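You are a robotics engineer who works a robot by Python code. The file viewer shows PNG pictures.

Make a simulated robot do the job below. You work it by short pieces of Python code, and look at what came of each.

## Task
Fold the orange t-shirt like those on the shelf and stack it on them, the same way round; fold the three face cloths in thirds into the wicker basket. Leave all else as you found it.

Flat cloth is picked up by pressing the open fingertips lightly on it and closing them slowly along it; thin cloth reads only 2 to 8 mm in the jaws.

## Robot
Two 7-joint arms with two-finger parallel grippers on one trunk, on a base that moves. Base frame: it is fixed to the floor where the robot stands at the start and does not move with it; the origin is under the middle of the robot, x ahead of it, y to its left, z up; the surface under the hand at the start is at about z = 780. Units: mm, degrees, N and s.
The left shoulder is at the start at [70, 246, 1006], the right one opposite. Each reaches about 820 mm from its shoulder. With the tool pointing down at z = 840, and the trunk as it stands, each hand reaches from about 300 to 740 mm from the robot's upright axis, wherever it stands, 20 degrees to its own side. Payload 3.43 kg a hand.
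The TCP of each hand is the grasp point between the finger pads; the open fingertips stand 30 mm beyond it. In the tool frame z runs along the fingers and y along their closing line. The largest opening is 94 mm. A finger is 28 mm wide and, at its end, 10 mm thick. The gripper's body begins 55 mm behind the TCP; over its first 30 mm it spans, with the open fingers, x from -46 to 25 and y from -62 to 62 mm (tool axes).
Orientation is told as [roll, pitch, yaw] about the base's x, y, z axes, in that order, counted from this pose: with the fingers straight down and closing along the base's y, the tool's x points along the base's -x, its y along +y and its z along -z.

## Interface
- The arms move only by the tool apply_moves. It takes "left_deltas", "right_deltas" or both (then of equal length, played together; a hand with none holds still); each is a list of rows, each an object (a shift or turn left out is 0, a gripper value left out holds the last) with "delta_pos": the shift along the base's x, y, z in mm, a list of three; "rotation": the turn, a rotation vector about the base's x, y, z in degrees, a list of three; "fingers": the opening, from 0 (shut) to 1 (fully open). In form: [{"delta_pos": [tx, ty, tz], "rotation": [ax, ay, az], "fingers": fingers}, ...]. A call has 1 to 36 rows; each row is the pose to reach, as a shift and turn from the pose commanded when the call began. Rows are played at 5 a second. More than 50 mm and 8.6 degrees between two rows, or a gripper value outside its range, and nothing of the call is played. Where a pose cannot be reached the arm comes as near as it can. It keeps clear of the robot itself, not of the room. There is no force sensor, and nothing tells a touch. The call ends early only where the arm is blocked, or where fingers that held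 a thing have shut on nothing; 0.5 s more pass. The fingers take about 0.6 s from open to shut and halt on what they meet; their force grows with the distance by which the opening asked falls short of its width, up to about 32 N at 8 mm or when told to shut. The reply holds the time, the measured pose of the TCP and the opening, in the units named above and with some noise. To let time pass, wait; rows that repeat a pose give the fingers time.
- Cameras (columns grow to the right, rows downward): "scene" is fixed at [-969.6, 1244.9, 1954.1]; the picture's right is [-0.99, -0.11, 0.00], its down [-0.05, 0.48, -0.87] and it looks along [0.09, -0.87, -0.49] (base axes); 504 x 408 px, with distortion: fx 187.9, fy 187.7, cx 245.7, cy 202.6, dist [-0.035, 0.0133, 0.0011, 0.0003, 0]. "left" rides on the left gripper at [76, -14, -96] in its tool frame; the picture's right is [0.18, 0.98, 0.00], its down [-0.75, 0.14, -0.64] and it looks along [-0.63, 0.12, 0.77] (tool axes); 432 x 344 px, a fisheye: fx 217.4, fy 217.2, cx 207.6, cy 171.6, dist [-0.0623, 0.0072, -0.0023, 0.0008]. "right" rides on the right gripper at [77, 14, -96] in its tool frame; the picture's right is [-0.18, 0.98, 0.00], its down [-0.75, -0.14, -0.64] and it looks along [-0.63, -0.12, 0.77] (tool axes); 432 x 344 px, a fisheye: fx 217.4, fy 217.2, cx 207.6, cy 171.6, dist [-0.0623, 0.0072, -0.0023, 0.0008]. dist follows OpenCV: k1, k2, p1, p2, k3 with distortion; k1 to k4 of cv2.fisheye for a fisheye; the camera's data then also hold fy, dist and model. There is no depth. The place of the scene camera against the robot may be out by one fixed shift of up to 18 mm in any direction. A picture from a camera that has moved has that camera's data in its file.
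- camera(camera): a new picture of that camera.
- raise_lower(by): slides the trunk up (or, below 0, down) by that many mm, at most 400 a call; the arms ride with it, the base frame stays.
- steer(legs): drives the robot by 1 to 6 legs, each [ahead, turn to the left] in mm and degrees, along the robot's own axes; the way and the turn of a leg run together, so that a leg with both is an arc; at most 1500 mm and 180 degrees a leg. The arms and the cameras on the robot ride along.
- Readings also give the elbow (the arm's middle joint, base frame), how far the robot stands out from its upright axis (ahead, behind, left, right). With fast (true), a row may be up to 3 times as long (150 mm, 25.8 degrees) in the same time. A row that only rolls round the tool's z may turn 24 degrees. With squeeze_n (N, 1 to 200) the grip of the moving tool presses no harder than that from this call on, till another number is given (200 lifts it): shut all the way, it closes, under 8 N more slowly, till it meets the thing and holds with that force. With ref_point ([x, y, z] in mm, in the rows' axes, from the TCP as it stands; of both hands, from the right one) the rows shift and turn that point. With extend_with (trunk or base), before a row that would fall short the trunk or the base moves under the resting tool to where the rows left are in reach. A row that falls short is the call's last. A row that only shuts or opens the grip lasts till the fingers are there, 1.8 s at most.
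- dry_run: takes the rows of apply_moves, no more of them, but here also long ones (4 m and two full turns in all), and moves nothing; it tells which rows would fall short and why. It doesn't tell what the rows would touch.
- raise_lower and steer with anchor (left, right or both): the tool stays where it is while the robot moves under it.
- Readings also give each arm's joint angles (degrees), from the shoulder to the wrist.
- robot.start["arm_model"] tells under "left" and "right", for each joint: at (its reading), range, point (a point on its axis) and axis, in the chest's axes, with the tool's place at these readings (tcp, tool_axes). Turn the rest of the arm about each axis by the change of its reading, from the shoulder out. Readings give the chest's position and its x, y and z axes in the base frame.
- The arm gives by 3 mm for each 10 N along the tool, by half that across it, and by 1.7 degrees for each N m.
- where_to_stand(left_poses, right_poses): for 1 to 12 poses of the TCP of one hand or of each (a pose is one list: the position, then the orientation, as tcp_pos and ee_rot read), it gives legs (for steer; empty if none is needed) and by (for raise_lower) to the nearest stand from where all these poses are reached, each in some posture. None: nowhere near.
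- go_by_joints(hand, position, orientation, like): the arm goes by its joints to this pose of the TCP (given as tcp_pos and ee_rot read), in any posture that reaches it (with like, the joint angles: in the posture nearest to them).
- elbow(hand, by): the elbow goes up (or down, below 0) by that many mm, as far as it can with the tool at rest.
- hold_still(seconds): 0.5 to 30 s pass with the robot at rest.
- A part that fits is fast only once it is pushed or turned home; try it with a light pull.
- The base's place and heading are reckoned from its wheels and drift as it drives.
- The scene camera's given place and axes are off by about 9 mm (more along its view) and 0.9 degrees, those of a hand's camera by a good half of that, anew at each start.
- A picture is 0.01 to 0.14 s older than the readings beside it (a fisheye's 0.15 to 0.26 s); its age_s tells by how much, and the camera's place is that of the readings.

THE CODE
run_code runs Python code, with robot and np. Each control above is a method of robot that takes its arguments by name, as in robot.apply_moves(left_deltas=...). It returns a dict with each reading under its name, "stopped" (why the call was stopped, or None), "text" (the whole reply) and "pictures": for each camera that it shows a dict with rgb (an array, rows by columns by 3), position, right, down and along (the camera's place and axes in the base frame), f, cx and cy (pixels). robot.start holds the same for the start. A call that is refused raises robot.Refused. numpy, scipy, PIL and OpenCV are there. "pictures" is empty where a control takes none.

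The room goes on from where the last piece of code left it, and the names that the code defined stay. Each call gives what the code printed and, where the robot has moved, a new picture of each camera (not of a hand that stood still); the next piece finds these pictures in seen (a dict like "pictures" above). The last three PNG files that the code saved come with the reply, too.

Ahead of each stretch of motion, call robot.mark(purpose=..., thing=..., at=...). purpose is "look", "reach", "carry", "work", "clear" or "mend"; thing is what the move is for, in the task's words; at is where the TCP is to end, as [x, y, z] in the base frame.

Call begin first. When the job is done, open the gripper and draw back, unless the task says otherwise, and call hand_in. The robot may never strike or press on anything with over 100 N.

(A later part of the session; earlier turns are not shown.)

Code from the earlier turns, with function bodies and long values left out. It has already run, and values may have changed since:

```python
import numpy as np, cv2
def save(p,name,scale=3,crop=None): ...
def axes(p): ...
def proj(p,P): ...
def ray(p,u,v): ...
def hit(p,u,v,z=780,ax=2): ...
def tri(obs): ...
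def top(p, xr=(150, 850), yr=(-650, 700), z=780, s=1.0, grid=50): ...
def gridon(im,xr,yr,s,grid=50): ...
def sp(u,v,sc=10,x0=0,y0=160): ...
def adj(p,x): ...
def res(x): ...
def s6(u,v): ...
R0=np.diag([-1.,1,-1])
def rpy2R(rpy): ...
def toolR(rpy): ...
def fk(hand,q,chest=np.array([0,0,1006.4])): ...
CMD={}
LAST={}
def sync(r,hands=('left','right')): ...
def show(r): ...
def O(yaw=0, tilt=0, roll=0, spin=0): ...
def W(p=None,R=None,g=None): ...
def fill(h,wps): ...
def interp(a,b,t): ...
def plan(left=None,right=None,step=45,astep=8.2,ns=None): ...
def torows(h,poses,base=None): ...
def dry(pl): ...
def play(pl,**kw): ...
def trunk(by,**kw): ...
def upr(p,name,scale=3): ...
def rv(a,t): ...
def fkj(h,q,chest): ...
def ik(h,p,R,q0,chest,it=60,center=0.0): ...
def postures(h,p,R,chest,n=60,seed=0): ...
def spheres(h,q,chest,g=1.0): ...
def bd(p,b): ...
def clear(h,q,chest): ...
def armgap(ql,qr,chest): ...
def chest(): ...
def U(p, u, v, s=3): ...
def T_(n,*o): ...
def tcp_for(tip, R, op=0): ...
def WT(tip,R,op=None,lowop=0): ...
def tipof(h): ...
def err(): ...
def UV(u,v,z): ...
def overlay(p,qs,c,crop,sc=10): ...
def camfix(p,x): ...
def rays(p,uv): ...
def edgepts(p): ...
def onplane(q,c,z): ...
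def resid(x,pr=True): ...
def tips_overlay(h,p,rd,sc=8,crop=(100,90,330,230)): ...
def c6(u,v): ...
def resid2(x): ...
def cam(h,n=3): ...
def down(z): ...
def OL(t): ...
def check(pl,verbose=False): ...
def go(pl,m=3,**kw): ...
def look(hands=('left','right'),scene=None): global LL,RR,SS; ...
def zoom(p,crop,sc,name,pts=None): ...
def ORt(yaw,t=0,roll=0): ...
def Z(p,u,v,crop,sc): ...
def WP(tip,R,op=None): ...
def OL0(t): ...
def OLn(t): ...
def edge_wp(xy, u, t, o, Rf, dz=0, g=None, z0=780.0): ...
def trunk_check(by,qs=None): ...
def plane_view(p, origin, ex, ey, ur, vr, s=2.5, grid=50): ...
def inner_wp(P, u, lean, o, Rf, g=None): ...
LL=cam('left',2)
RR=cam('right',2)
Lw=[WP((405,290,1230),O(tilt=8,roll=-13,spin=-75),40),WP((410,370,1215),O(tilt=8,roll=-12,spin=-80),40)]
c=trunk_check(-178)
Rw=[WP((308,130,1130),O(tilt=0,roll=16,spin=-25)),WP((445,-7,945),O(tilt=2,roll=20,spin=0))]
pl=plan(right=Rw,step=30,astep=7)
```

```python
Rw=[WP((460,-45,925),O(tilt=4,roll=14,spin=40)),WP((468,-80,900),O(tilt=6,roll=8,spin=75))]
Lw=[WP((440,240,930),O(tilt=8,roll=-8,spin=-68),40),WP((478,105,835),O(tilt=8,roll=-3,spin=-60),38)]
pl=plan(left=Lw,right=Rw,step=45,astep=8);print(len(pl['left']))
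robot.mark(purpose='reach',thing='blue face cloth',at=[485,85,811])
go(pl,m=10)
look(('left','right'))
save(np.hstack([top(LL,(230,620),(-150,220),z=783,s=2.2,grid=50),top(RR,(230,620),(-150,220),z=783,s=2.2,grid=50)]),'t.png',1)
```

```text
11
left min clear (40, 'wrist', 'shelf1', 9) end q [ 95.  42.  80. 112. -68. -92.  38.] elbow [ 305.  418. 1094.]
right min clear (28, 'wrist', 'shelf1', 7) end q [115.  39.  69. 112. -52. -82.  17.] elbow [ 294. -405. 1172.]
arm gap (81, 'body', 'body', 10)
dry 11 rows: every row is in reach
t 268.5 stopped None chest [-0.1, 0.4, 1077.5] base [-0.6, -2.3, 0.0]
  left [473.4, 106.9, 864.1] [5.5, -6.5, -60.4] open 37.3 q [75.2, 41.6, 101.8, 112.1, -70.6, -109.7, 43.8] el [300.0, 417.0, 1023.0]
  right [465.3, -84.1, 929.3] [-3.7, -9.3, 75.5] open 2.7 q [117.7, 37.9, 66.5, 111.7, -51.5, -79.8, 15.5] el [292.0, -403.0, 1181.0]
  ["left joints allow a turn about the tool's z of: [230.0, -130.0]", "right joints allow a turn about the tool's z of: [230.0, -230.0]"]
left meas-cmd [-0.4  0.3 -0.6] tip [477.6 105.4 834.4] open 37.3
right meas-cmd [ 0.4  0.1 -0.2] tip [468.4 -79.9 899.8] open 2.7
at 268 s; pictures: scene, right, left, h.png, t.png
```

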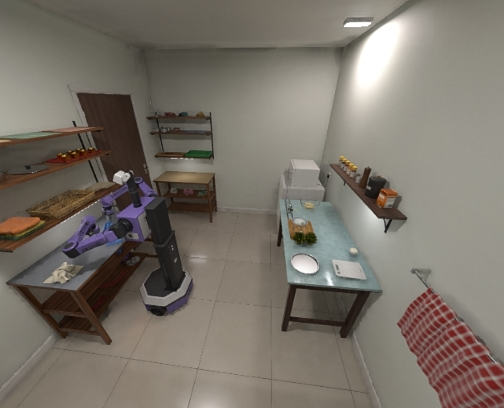

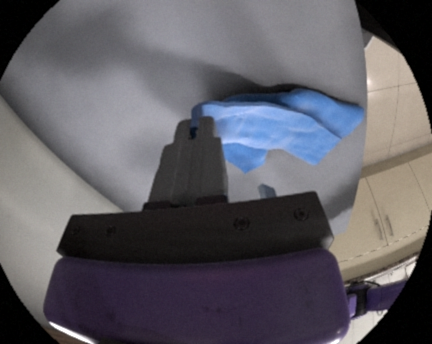

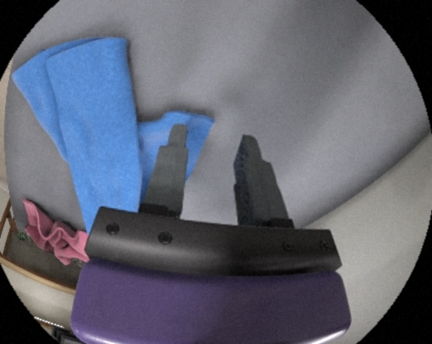

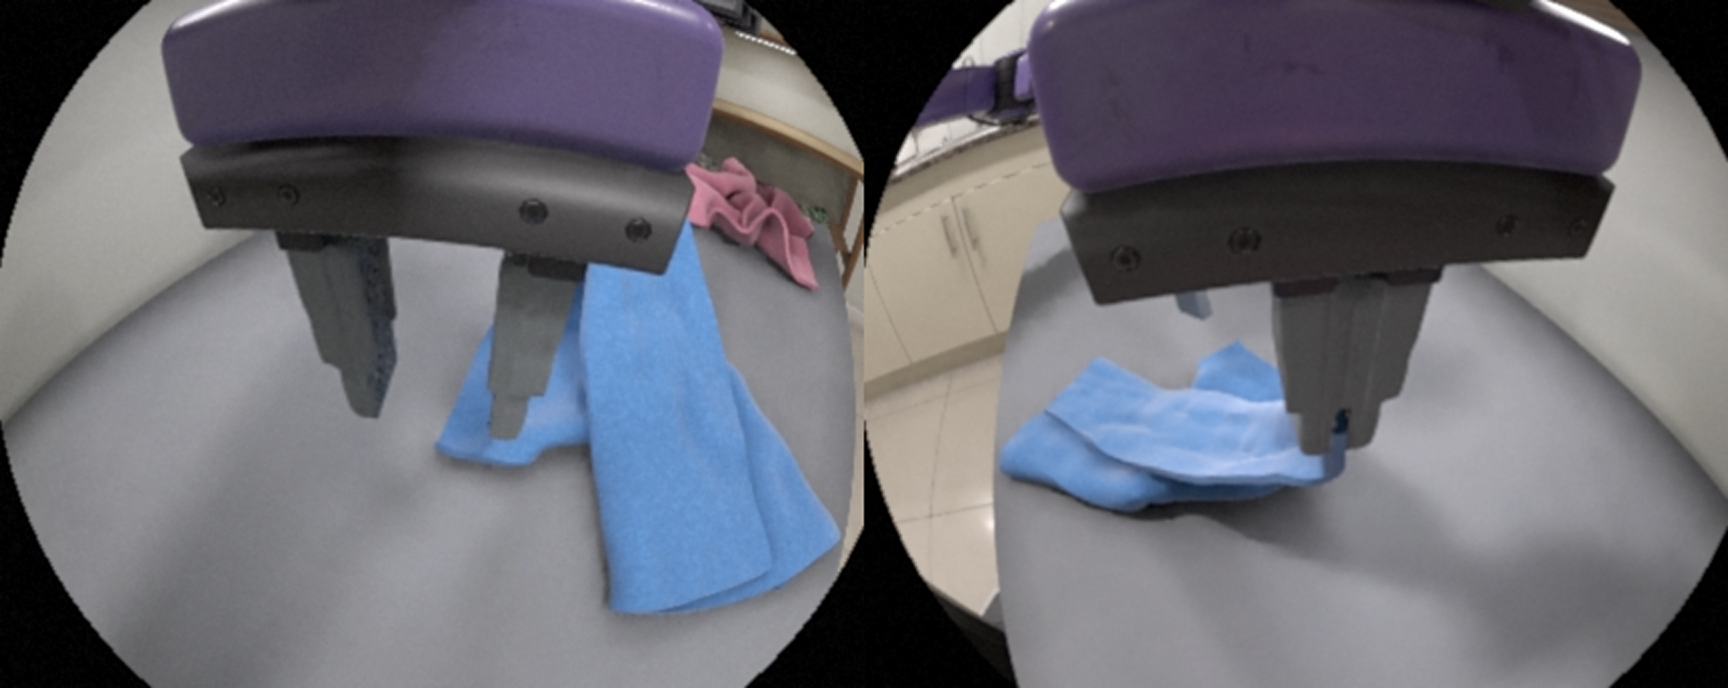

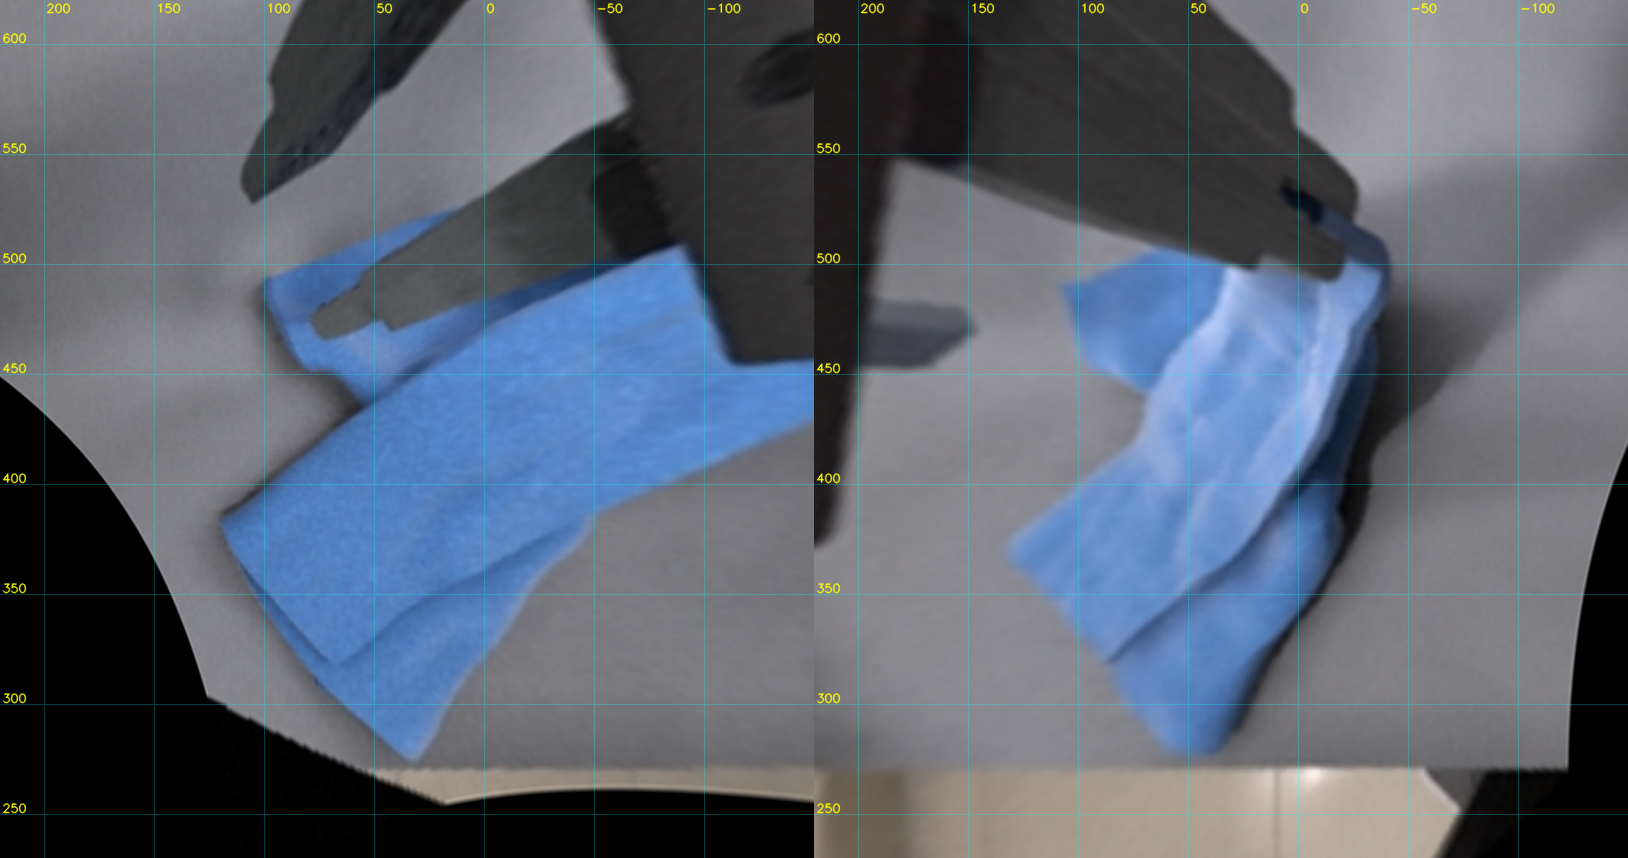

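```python
def grip_rows(E,ang,Rf,free=36,off=5,t=2.4,z0=778.6,hover=18,steps=(1,.82,.64,.47,.33)):
    # E: point on the cloth's edge, ang: direction of the outward normal (deg)
    u=np.array([np.cos(np.radians(ang)),np.sin(np.radians(ang))]);xy=np.array(E,float)-free*u;o=free+off
    ws=[edge_wp(xy,u,t,o,Rf,dz=hover,z0=z0)]
    for s in steps: ws.append(edge_wp(xy,u,t*(1 if s>0.5 else 0.8),max(o*s,13.5),Rf,z0=z0))
    w=edge_wp(xy,u,0.6,4,Rf,z0=z0,dz=1.4);w['g']=0.;ws.append(w)
    return ws
Lw=grip_rows((498,85),20,O(spin=-70))
pl=plan(left=Lw);print(len(pl['left']))
go(pl,m=10)
LL=cam('left',4);zoom(LL,(130,110,370,310),5,'a.png')
```

```text
8
left min clear (32, 'wrist', 'shelf1', 0) end q [ 86.  32.  83. 100. -63. -98.  29.] elbow [ 330.  375. 1054.]
arm gap (61, 'wrist', 'body', 7)
dry 8 rows: every row is in reach
t 270.7 stopped None chest [0.4, -0.0, 1077.6] base [-0.6, -2.3, 0.0]
  left [469.4, 74.3, 812.8] [-2.3, -0.2, -70.1] open 5.4 q [72.2, 32.0, 98.4, 100.5, -66.4, -111.5, 33.5] el [320.0, 375.0, 1002.0]
  right [465.5, -84.1, 929.0] [-3.7, -9.3, 75.5] open 2.7 q [117.7, 37.9, 66.4, 111.7, -51.5, -79.8, 15.6] el [293.0, -403.0, 1181.0]
  ["left joints allow a turn about the tool's z of: [220.0, -210.0]"]
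left meas-cmd [2.1 0.5 2.3] tip [468.3  73.8 782.8] open 5.4
right meas-cmd [ 0.6  0.1 -0.5] tip [468.6 -79.9 899.5] open 2.7
at 271 s; pictures: scene, left, a.png
```

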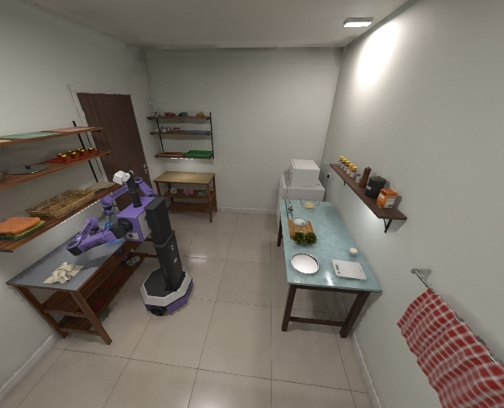

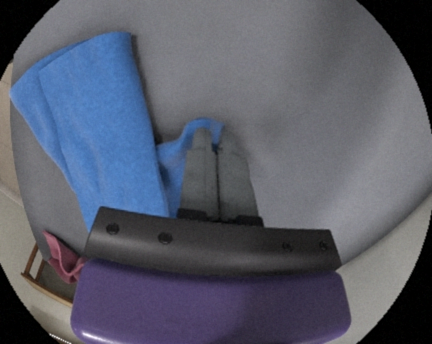

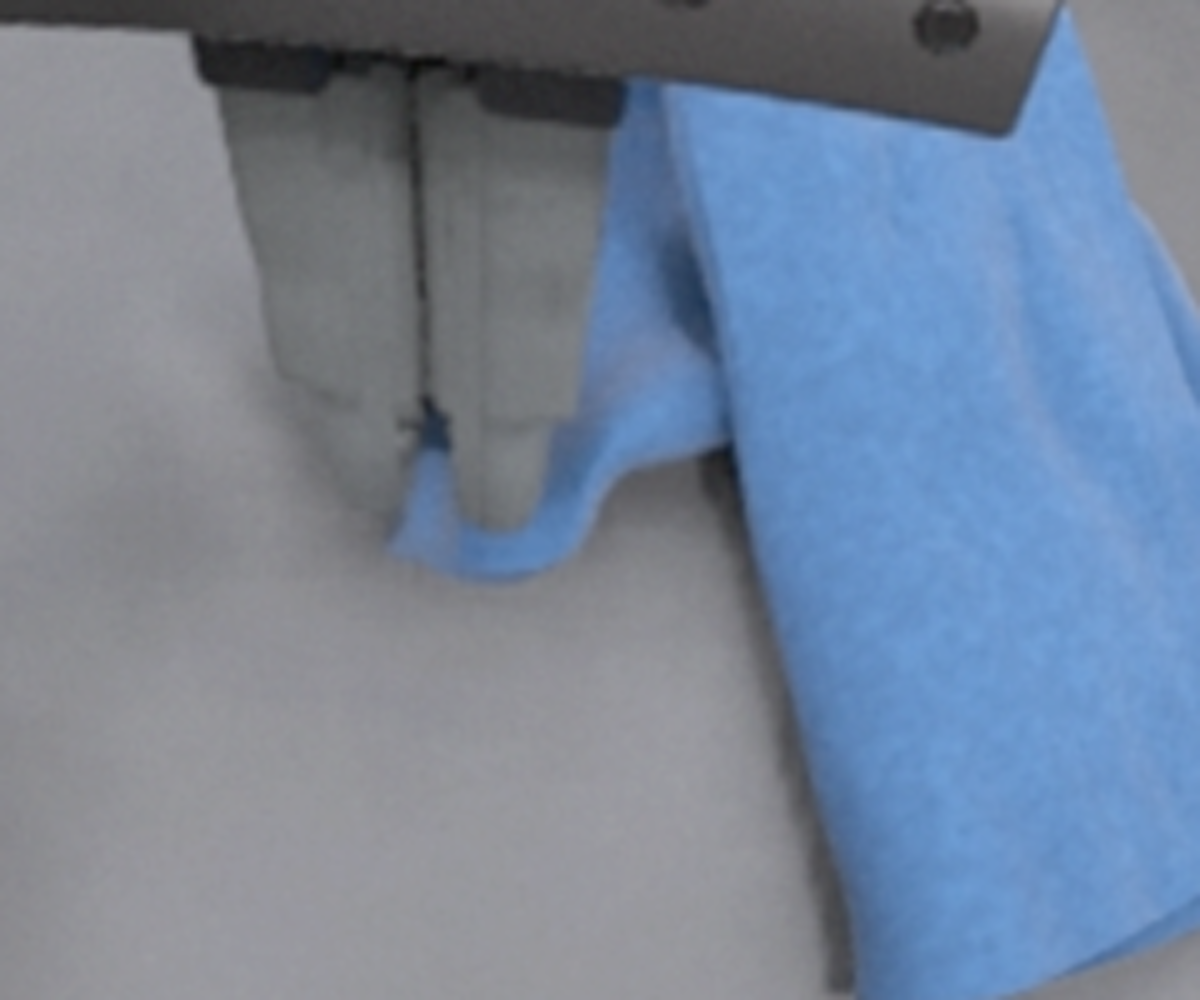

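```python
Lw=[WP((445,120,890),O(tilt=3,spin=-82)),WP((390,132,990),O(tilt=2,spin=-90)),WP((325,134,1062),O(spin=-90))]
Rw=[WP((445,-88,925),O(tilt=4,roll=4,spin=84)),WP((390,-94,1000),O(tilt=2,spin=90)),WP((325,-94,1072),O(spin=90))]
pl=plan(left=Lw,right=Rw,step=40,astep=8);print(len(pl['left']))
robot.mark(purpose='work',thing='blue face cloth',at=[325,134,1092])
go(pl,m=10)
look(('left','right'),scene=(40,190,150,290))
```

```text
10
left min clear (33, 'wrist', 'shelf1', 1) end q [ 132.   50.   87.  124.   -9. -122.   29.] elbow [ 228.  448. 1215.]
right min clear (33, 'wrist', 'shelf1', 0) end q [ 142.   41.   78.  120.   -9. -112.   22.] elbow [ 222. -412. 1262.]
arm gap (74, 'wrist', 'body', 0)
dry 10 rows: every row is in reach
t 273.5 stopped None chest [0.4, 0.2, 1076.7] base [-0.6, -2.3, 0.0]
  left [325.5, 134.1, 1091.5] [0.0, 0.2, -90.2] open 5.4 q [116.7, 48.8, 102.3, 124.3, -6.8, -133.6, 41.4] el [257.0, 445.0, 1178.0]
  right [325.8, -93.5, 1101.8] [0.0, -0.1, 89.8] open 2.7 q [145.9, 39.7, 74.2, 119.6, -8.0, -109.0, 18.9] el [212.0, -409.0, 1272.0]
  ["left joints allow a turn about the tool's z of: [240.0, -170.0]", "right joints allow a turn about the tool's z of: [170.0, -250.0]"]
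left meas-cmd [ 0.5  0.1 -0.5] tip [ 325.5  134.2 1061.5] open 5.4
right meas-cmd [ 0.8  0.5 -0.2] tip [ 325.8  -93.4 1071.8] open 2.7
at 278 s; pictures: scene, right, left, h.png, s.png
```

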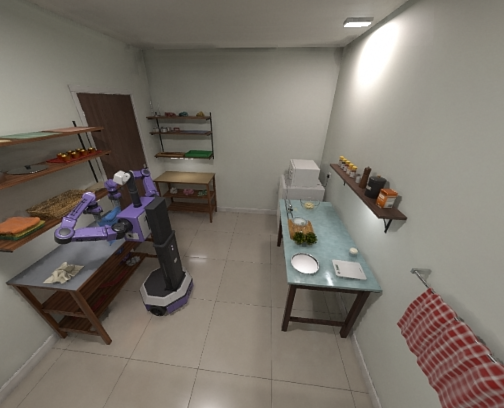

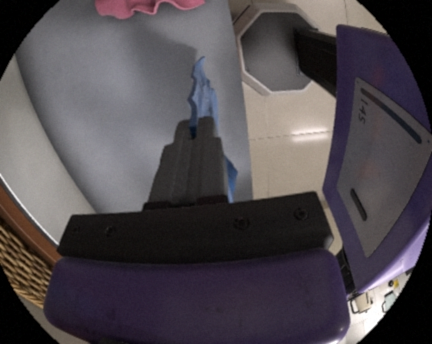

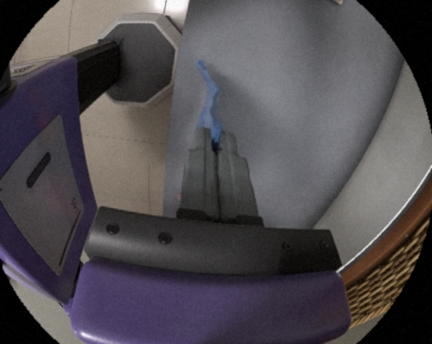

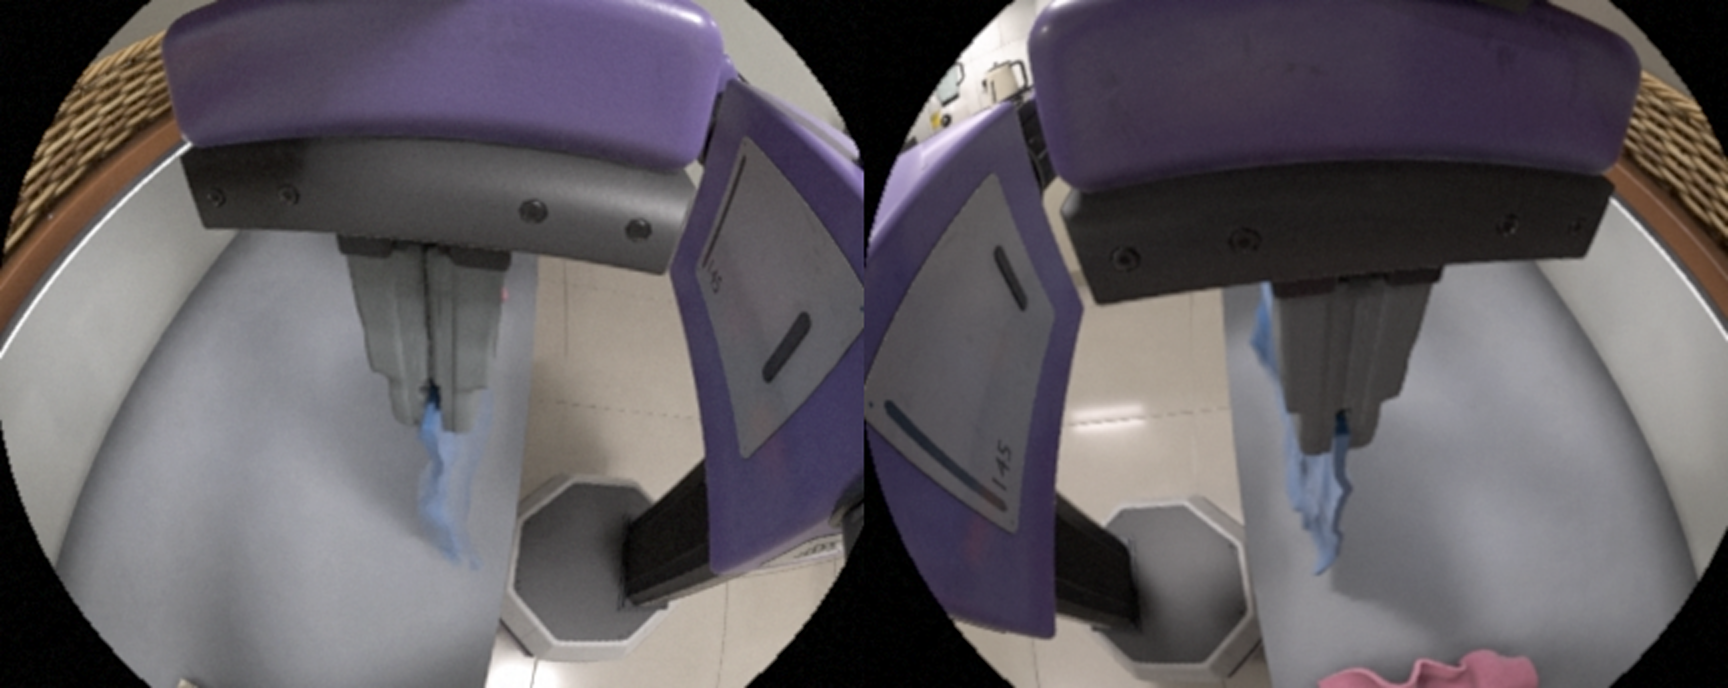

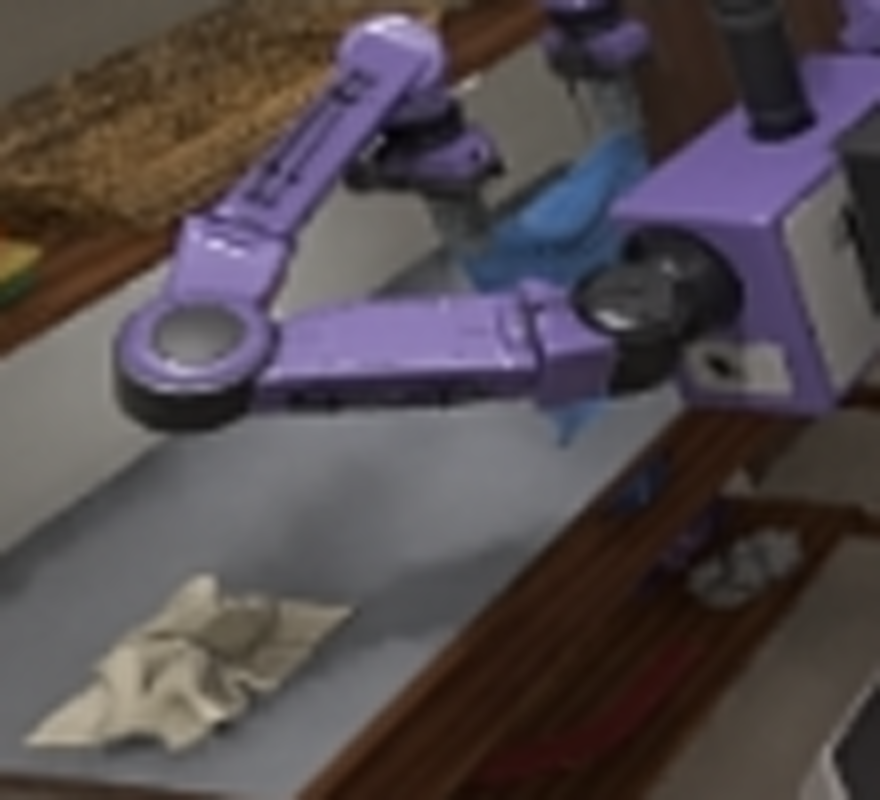

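```python
LL=cam('left',1);RR=cam('right',1);SS=cam('scene',6)
zoom(LL,(170,170,290,320),6,'a.png');zoom(RR,(170,130,290,320),6,'b.png')
for yy in (140,150,160): print(hit(SS,*sp(565,442,8,40,190),yy,1).round())
```

```text
[322. 140. 813.]
[310. 150. 823.]
[298. 160. 834.]
at 278 s; pictures: a.png, b.png
```

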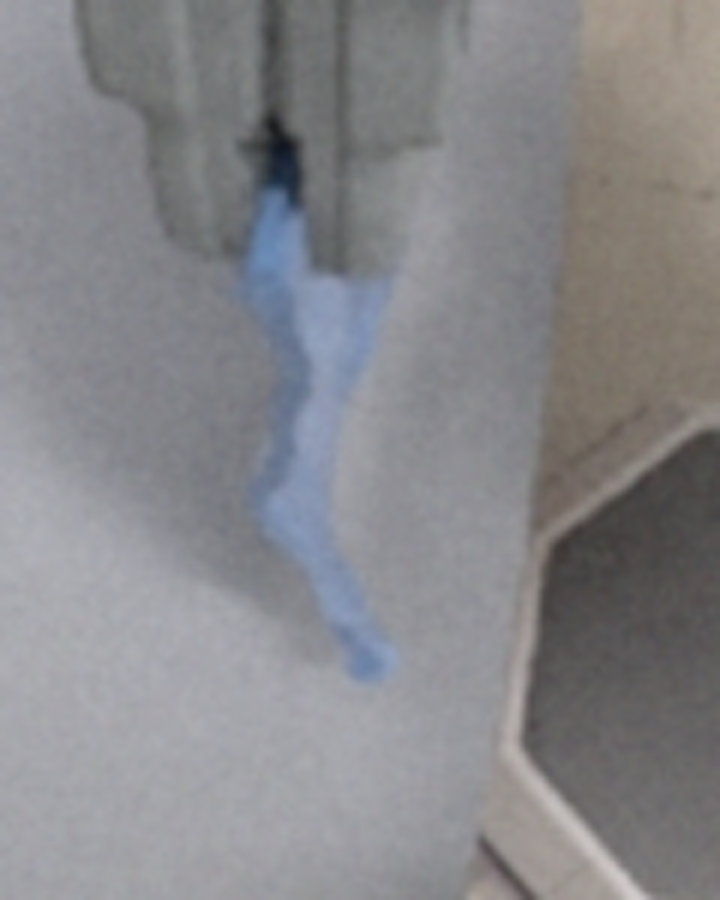

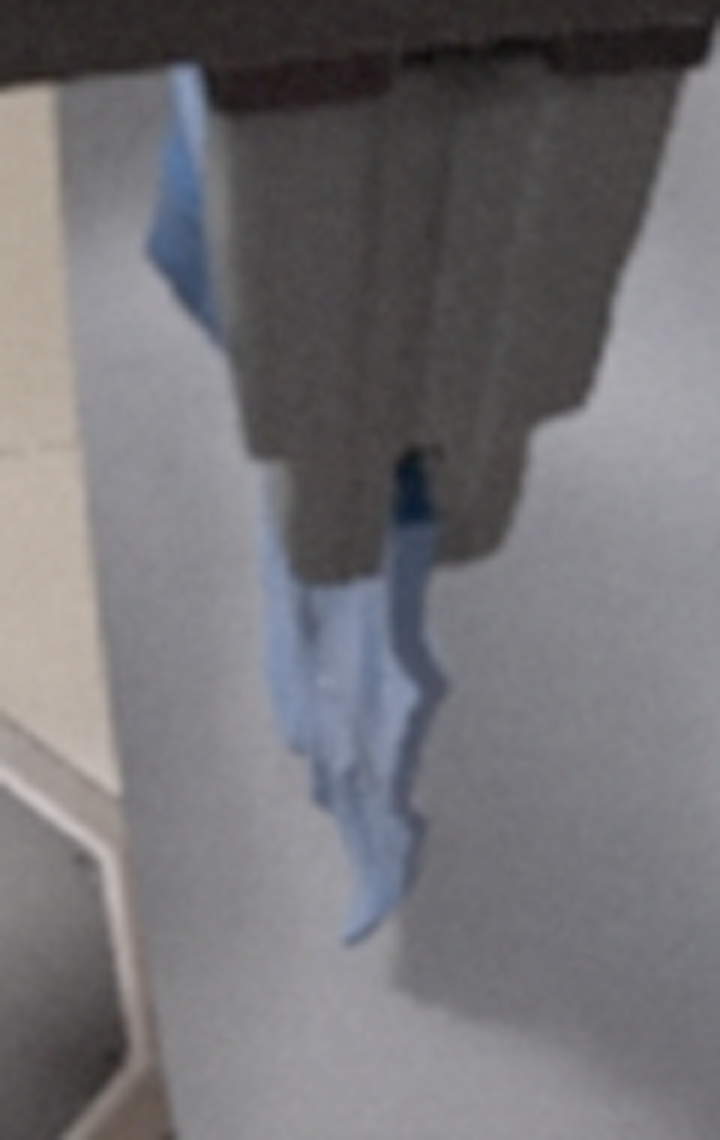

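```python
Lw=[WP((330,137,1028),O(spin=-90)),WP((488,138,861),O(tilt=10,spin=-90))]
Rw=[WP((330,-97,1044),O(spin=90)),WP((488,-99,879),O(tilt=10,spin=90))]
pl=plan(left=Lw,right=Rw,step=28,astep=8);print(len(pl['left']))
robot.mark(purpose='work',thing='blue face cloth',at=[483,138,890])
go(pl,m=8)
look(('left','right'))
save(np.hstack([top(LL,(250,620),(-170,220),z=783,s=2.2,grid=50),top(RR,(250,620),(-170,220),z=783,s=2.2,grid=50)]),'t.png',1)
```

```text
11
left min clear (29, 'wrist', 'shelf1', 10) end q [100.  45.  79. 113. -65. -96.   7.] elbow [ 292.  432. 1111.]
right min clear (25, 'wrist', 'shelf1', 10) end q [113.  36.  69. 110. -59. -88.   7.] elbow [ 305. -394. 1164.]
arm gap (107, 'wrist', 'wrist', 0)
dry 11 rows: every row is in reach
t 280.8 stopped None chest [-0.1, 0.0, 1076.8] base [-0.6, -2.3, 0.0]
  left [482.6, 137.7, 890.0] [9.8, 0.2, -90.0] open 5.4 q [75.4, 44.5, 105.9, 113.0, -67.2, -117.2, 14.6] el [291.0, 429.0, 1028.0]
  right [483.0, -99.4, 908.1] [-10.0, -0.1, 89.9] open 2.7 q [114.9, 35.4, 66.1, 110.1, -58.7, -85.2, 5.9] el [303.0, -392.0, 1172.0]
  ["left joints allow a turn about the tool's z of: [200.0, -160.0]", "right joints allow a turn about the tool's z of: [230.0, -190.0]"]
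left meas-cmd [-0.2 -0.3 -0.5] tip [487.7 137.8 860.4] open 5.4
right meas-cmd [ 0.2 -0.4 -0.4] tip [488.2 -99.4 878.6] open 2.7
at 281 s; pictures: scene, right, left, h.png, t.png
```

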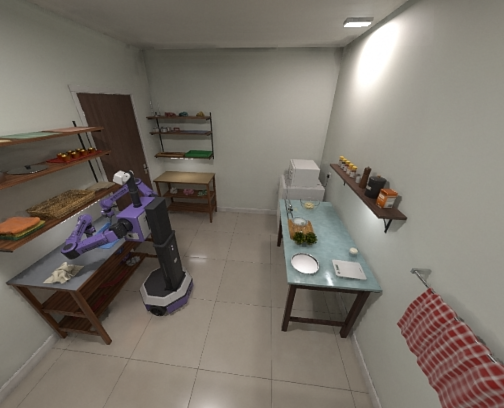

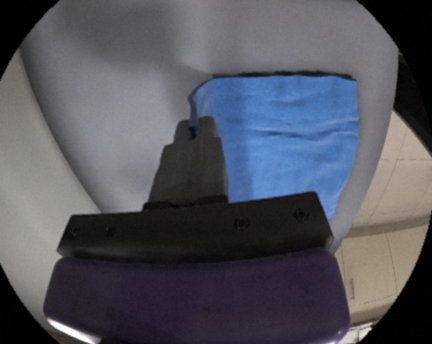

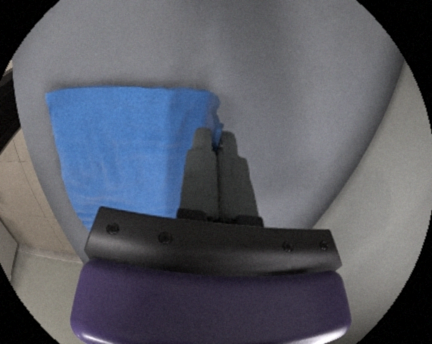

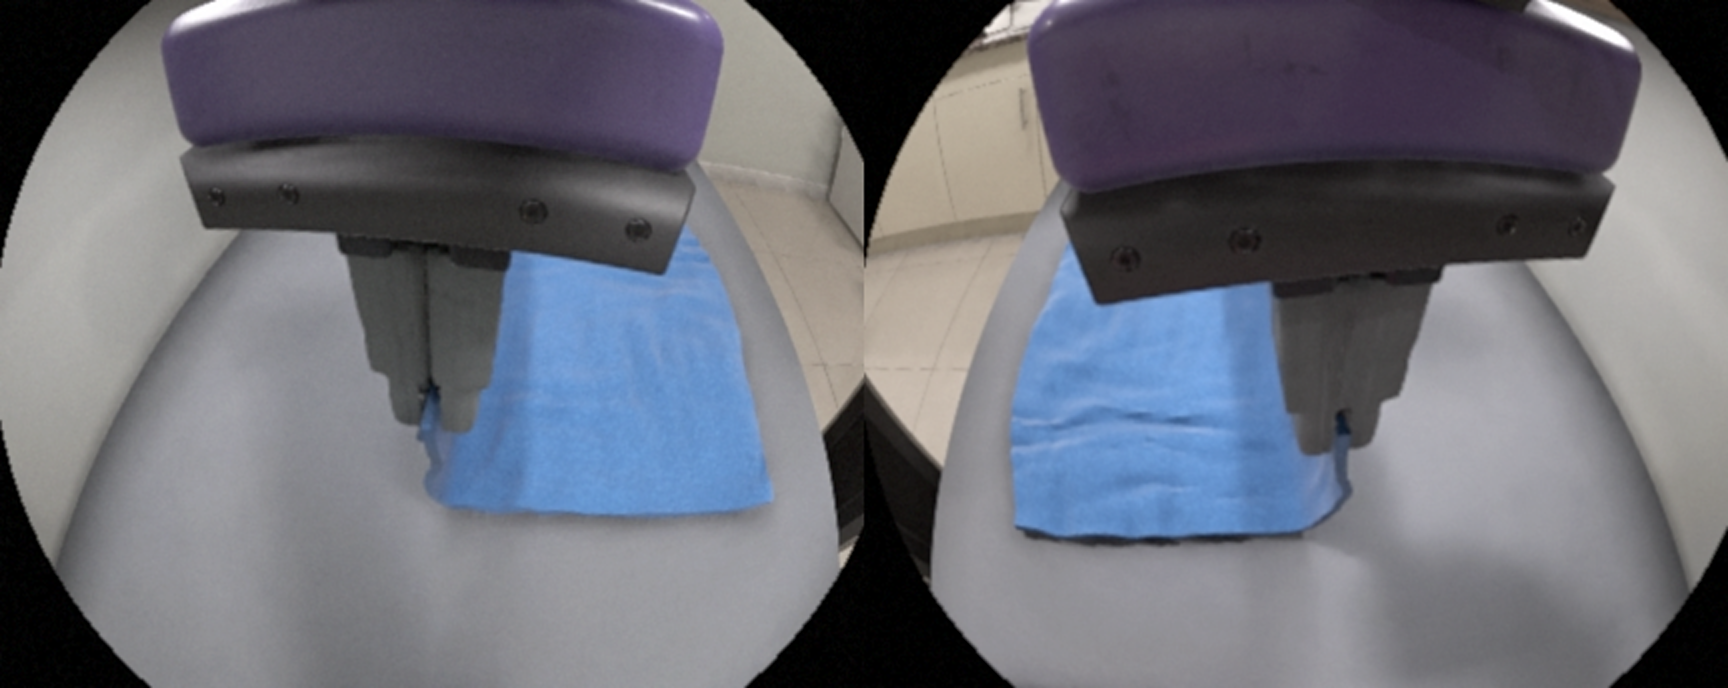

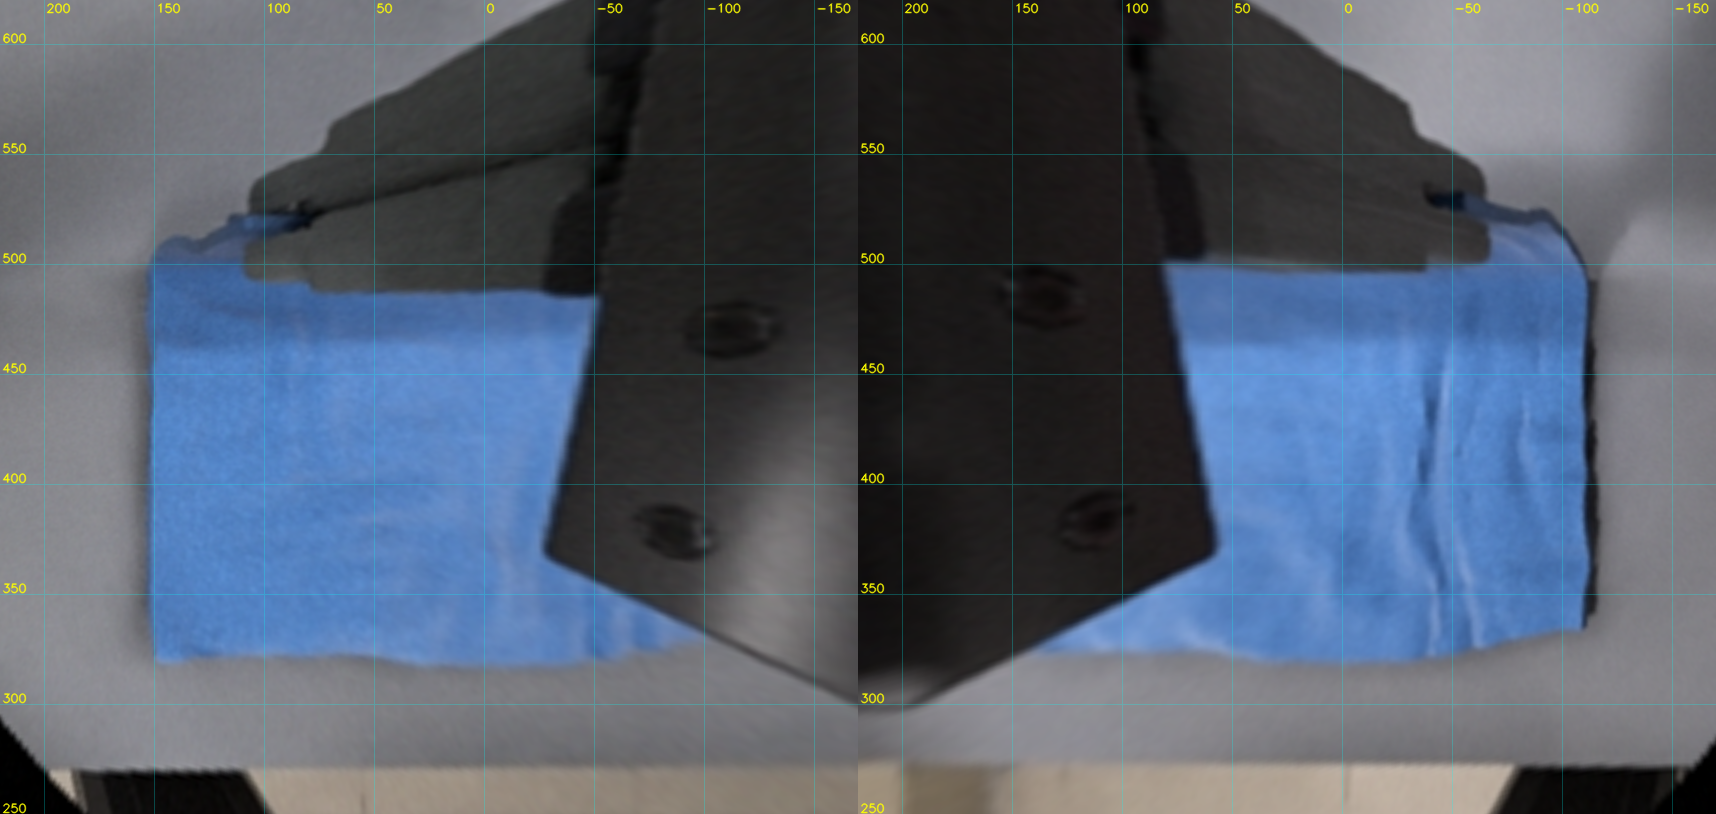

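```python
a=plane_view(LL,(0,152,0),(1,0,0),(0,0,1),(300,560),(760,900),s=3.3,grid=20);b=plane_view(RR,(0,-112,0),(1,0,0),(0,0,1),(300,560),(760,900),s=3.3,grid=20)
save(np.vstack([a,b]),'t.png',1)
```

```text
at 281 s; pictures: t.png
```

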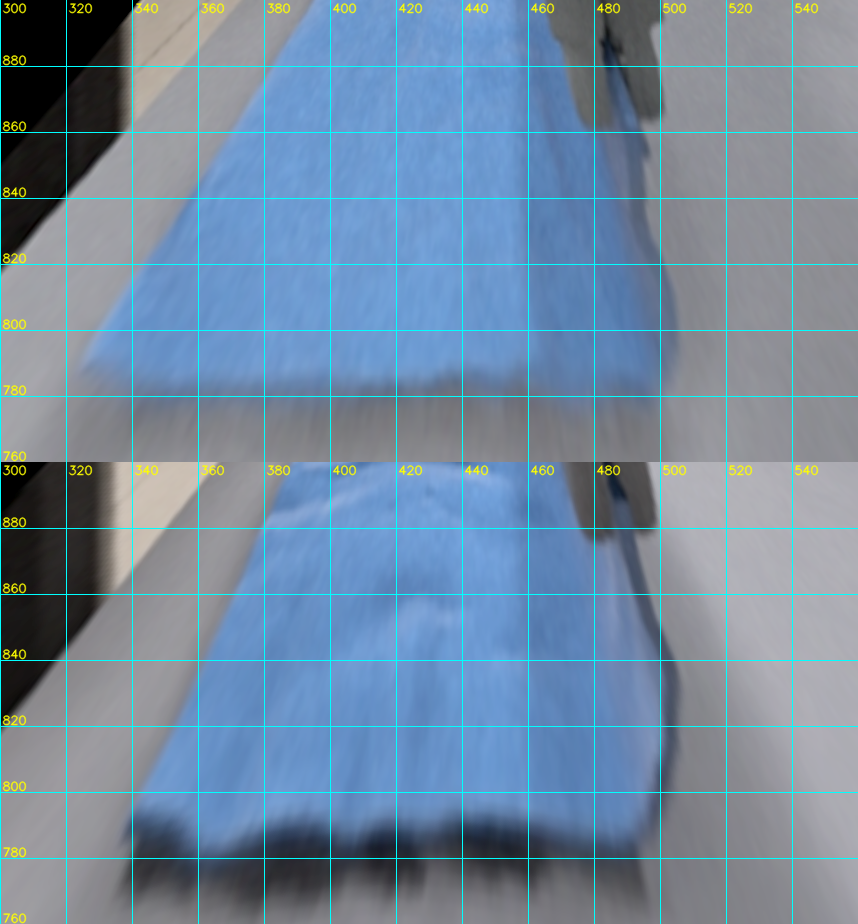

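```python
Lw=[WP((489,138,838),O(tilt=28,spin=-90)),WP((482,138,817),O(tilt=45,spin=-90)),WP((472,138,803),O(tilt=58,spin=-90))]
Rw=[WP((486,-99,850),O(tilt=28,spin=90)),WP((472,-99,822),O(tilt=45,spin=90)),WP((454,-99,803),O(tilt=58,spin=90))]
pl=plan(left=Lw,right=Rw,step=28,astep=8);print(len(pl['left']))
robot.mark(purpose='work',thing='blue face cloth',at=[447,138,819])
go(pl,m=8)
look(('left','right'))
a=plane_view(LL,(0,152,0),(1,0,0),(0,0,1),(300,560),(760,860),s=3.3,grid=20);b=plane_view(RR,(0,-112,0),(1,0,0),(0,0,1),(300,560),(760,860),s=3.3,grid=20)
save(np.vstack([a,b]),'t.png',1)
```

```text
8
left min clear (15, 'body', 'table', 7) end q [  70.   53.   74.  137. -150.  -99.   40.] elbow [ 251.  461. 1003.]
right min clear (15, 'body', 'table', 7) end q [ 103.   27.   45.  136. -131. -105.   72.] elbow [ 334. -361. 1119.]
arm gap (113, 'wrist', 'wrist', 0)
dry 8 rows: every row is in reach
t 283.2 stopped None chest [0.1, -0.1, 1077.8] base [-0.6, -2.3, 0.0]
  left [446.8, 137.9, 818.6] [58.0, 0.0, -90.1] open 5.4 q [51.8, 54.6, 91.8, 136.7, -154.7, -98.3, 29.6] el [221.0, 465.0, 960.0]
  right [429.2, -99.1, 819.0] [-57.9, -0.4, 90.0] open 2.7 q [101.1, 29.6, 47.2, 135.8, -132.1, -105.0, 70.3] el [331.0, -370.0, 1109.0]
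  ["left joints allow a turn about the tool's z of: [280.0, -160.0]", "right joints allow a turn about the tool's z of: [150.0, -170.0]"]
left meas-cmd [ 0.2 -0.1 -0.3] tip [472.2 137.9 802.7] open 5.4
right meas-cmd [ 0.6 -0.1  0.1] tip [454.6 -99.  803.1] open 2.7
at 283 s; pictures: scene, right, left, h.png, t.png
```

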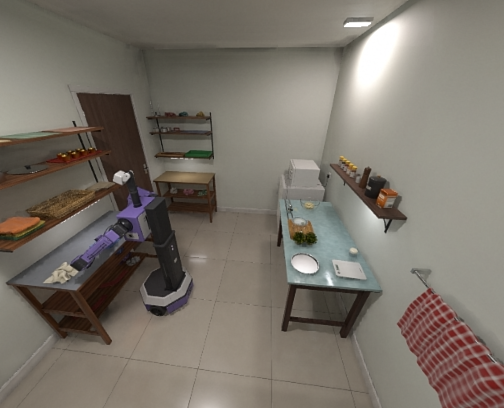

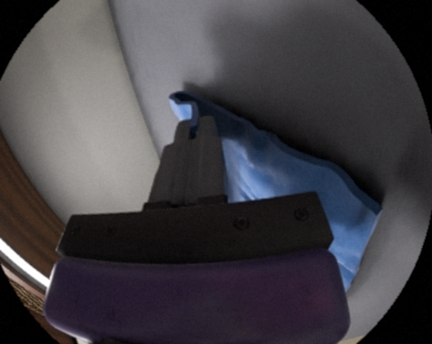

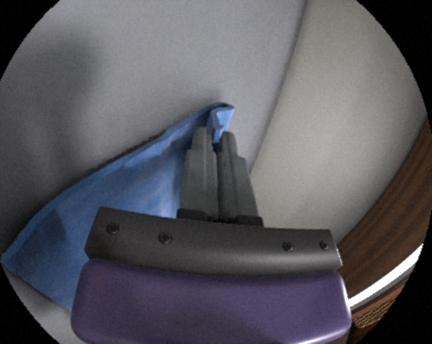

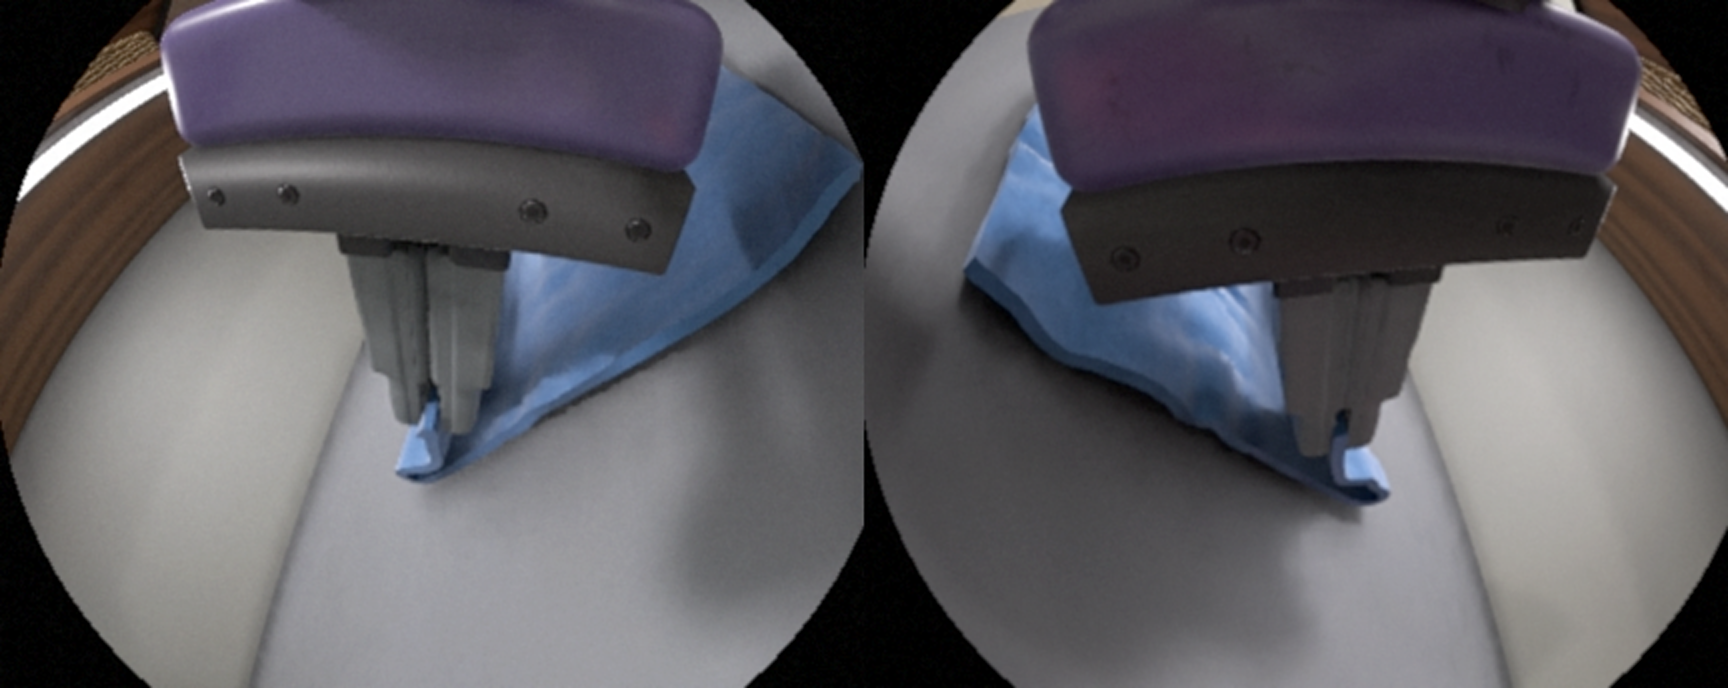

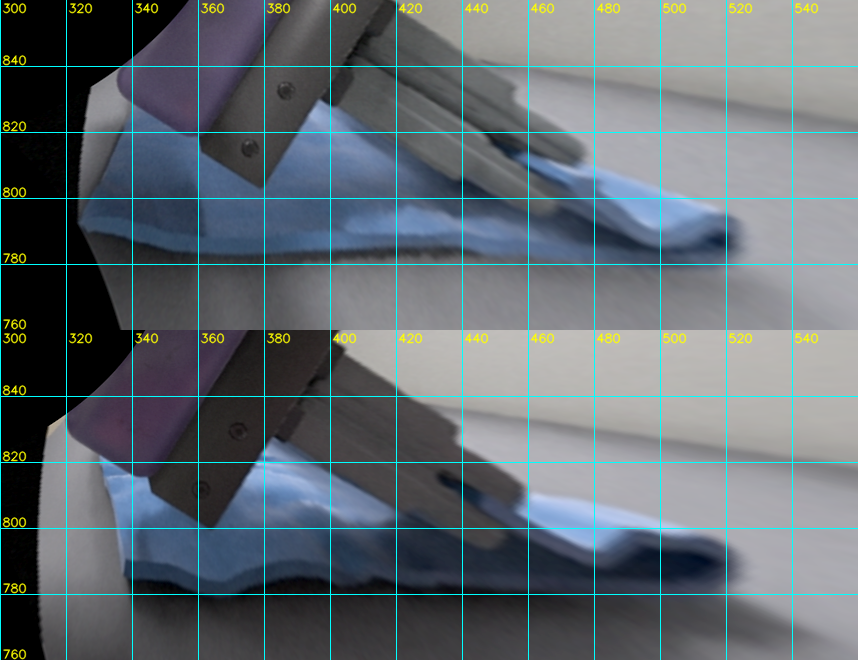

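```python
def release_rows(h,op=24,back=38):
    # open with the lower finger kept in place, then draw back along the tool
    c=CMD[h];T=c['R'].as_matrix()@R0;tip=c['p']+30*T[:,2];n=T[:,1]*np.sign(T[2,1]);o=LAST[h+'_opening'] if h+'_opening' in LAST else 4
    t1=tip+n*(op-4)/2*0.6
    return [WP(t1,c['R'],op),WP(t1-back*T[:,2],c['R'],op)]
print([k for k in LAST.keys()])
Lw=release_rows('left',26)+[WP((385,136,838),O(tilt=28,spin=-90),36),WP((336,134,822),O(tilt=4,spin=-90),38)]
Rw=release_rows('right',20)+[WP((385,-97,838),O(tilt=28,spin=90),36),WP((345,-95,822),O(tilt=4,spin=90),38)]
pl=plan(left=Lw,right=Rw,step=40,astep=8);print(len(pl['left']))
robot.mark(purpose='reach',thing='blue face cloth',at=[336,134,812])
go(pl,m=8)
look(('left','right'))
save(np.hstack([top(LL,(270,580),(-170,220),z=785,s=2.2,grid=50),top(RR,(270,580),(-170,220),z=785,s=2.2,grid=50)]),'t.png',1)
```

```text
['stopped', 'text', 'clock', 'left_tcp_pos', 'left_ee_rot', 'left_opening', 'left_joint angles', 'left_elbow', 'right_tcp_pos', 'right_ee_rot', 'right_opening', 'right_joint angles', 'right_elbow', 'trunk travel left (down, up)', 'robot x, y, heading', 'stands out', 'chest position', 'chest axes', "left joints allow a turn about the tool's z of", "right joints allow a turn about the tool's z of", 'left hand out of reach, approached as far as the arm can']
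9
left ik fail row 2 [  57.   55.   93.  144. -135. -111.   34.]
left ik fail row 3 [  56.   53.  100.  144. -120. -115.   33.]
left ik fail row 4 [  57.   53.  105.  144. -105. -119.   33.]
left ik fail row 5 [  61.   53.  105.  144.  -93. -120.   35.]
left min clear (20, 'body', 'table', 0) end q [  74.   54.   98.  139.  -67. -114.   31.] elbow [ 257.  463. 1027.]
right ik fail row 3 [ 112.   33.   53.  144. -111.  -96.   61.]
right min clear (19, 'body', 'table', 0) end q [113.  39.  62. 134. -66. -81.  24.] elbow [ 298. -407. 1160.]
arm gap (102, 'wrist', 'wrist', 3)
dry 9 rows: left hand would fall short: row 3, 4, 5, 6, 7, 8, 9 (row 3: joint 4 at its end (1 is at the shoulder); short by 13.0 mm and 7.0 degrees; another posture of the arm reaches the last pose; with extend_with the robot looks for a place from which the rows are in reach)
Traceback (most recent call last):
  File "code128", line 11, in <module>
    go(pl,m=8)
    ~~^^^^^^^^
  File "code26", line 18, in go
    if c<m or not d: raise RuntimeError('not played: clearance %s, dry %s'%(c,d))
                     ^^^^^^^^^^^^^^^^^^^^^^^^^^^^^^^^^^^^^^^^^^^^^^^^^^^^^^^^^^^^
RuntimeError: not played: clearance 19, dry False
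at 283 s; pictures: scene
```

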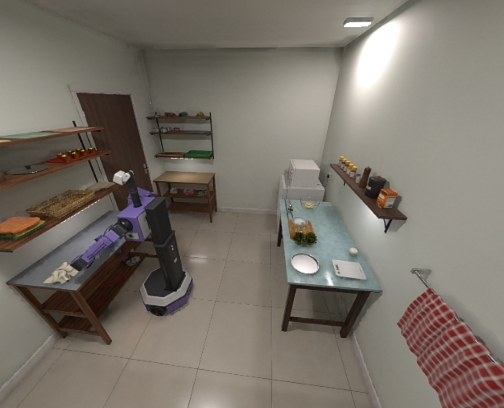

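```python
Lw=release_rows('left',26)[:1]+[WP((448,138,817),O(tilt=44,spin=-90),26),WP((410,136,828),O(tilt=24,spin=-90),34),WP((338,134,820),O(tilt=0,spin=-90),38)]
Rw=release_rows('right',20)[:1]+[WP((430,-99,816),O(tilt=44,spin=90),20),WP((400,-97,828),O(tilt=24,spin=90),34),WP((346,-95,820),O(tilt=0,spin=90),38)]
pl=plan(left=Lw,right=Rw,step=40,astep=8.2);print(len(pl['left']))
go(pl,m=8)
look(('left','right'))
save(np.hstack([top(LL,(270,580),(-170,220),z=785,s=2.2,grid=50),top(RR,(270,580),(-170,220),z=785,s=2.2,grid=50)]),'t.png',1)
```

```text
9
left min clear (20, 'body', 'table', 0) end q [  85.   53.   87.  136.  -64. -106.   26.] elbow [ 265.  461. 1059.]
right min clear (19, 'body', 'table', 0) end q [114.  38.  61. 131. -61. -80.  19.] elbow [ 299. -403. 1165.]
arm gap (105, 'wrist', 'wrist', 8)
dry 9 rows: every row is in reach
t 285.7 stopped None chest [0.1, -0.0, 1077.4] base [-0.6, -2.3, 0.0]
  left [338.2, 133.8, 849.8] [0.0, 0.1, -89.8] open 38.3 q [66.2, 52.1, 105.0, 135.7, -61.8, -120.5, 32.1] el [257.0, 457.0, 1004.0]
  right [346.6, -94.7, 850.0] [0.0, -0.2, 89.8] open 36.7 q [112.0, 38.8, 62.9, 130.6, -61.5, -81.9, 20.5] el [300.0, -407.0, 1156.0]
  ["left joints allow a turn about the tool's z of: [230.0, -150.0]", "right joints allow a turn about the tool's z of: [240.0, -230.0]"]
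left meas-cmd [ 0.2 -0.2 -0.2] tip [338.2 133.9 819.8] open 38.3
right meas-cmd [0.6 0.3 0. ] tip [346.6 -94.6 820. ] open 36.7
at 286 s; pictures: scene, right, left, h.png, t.png
```

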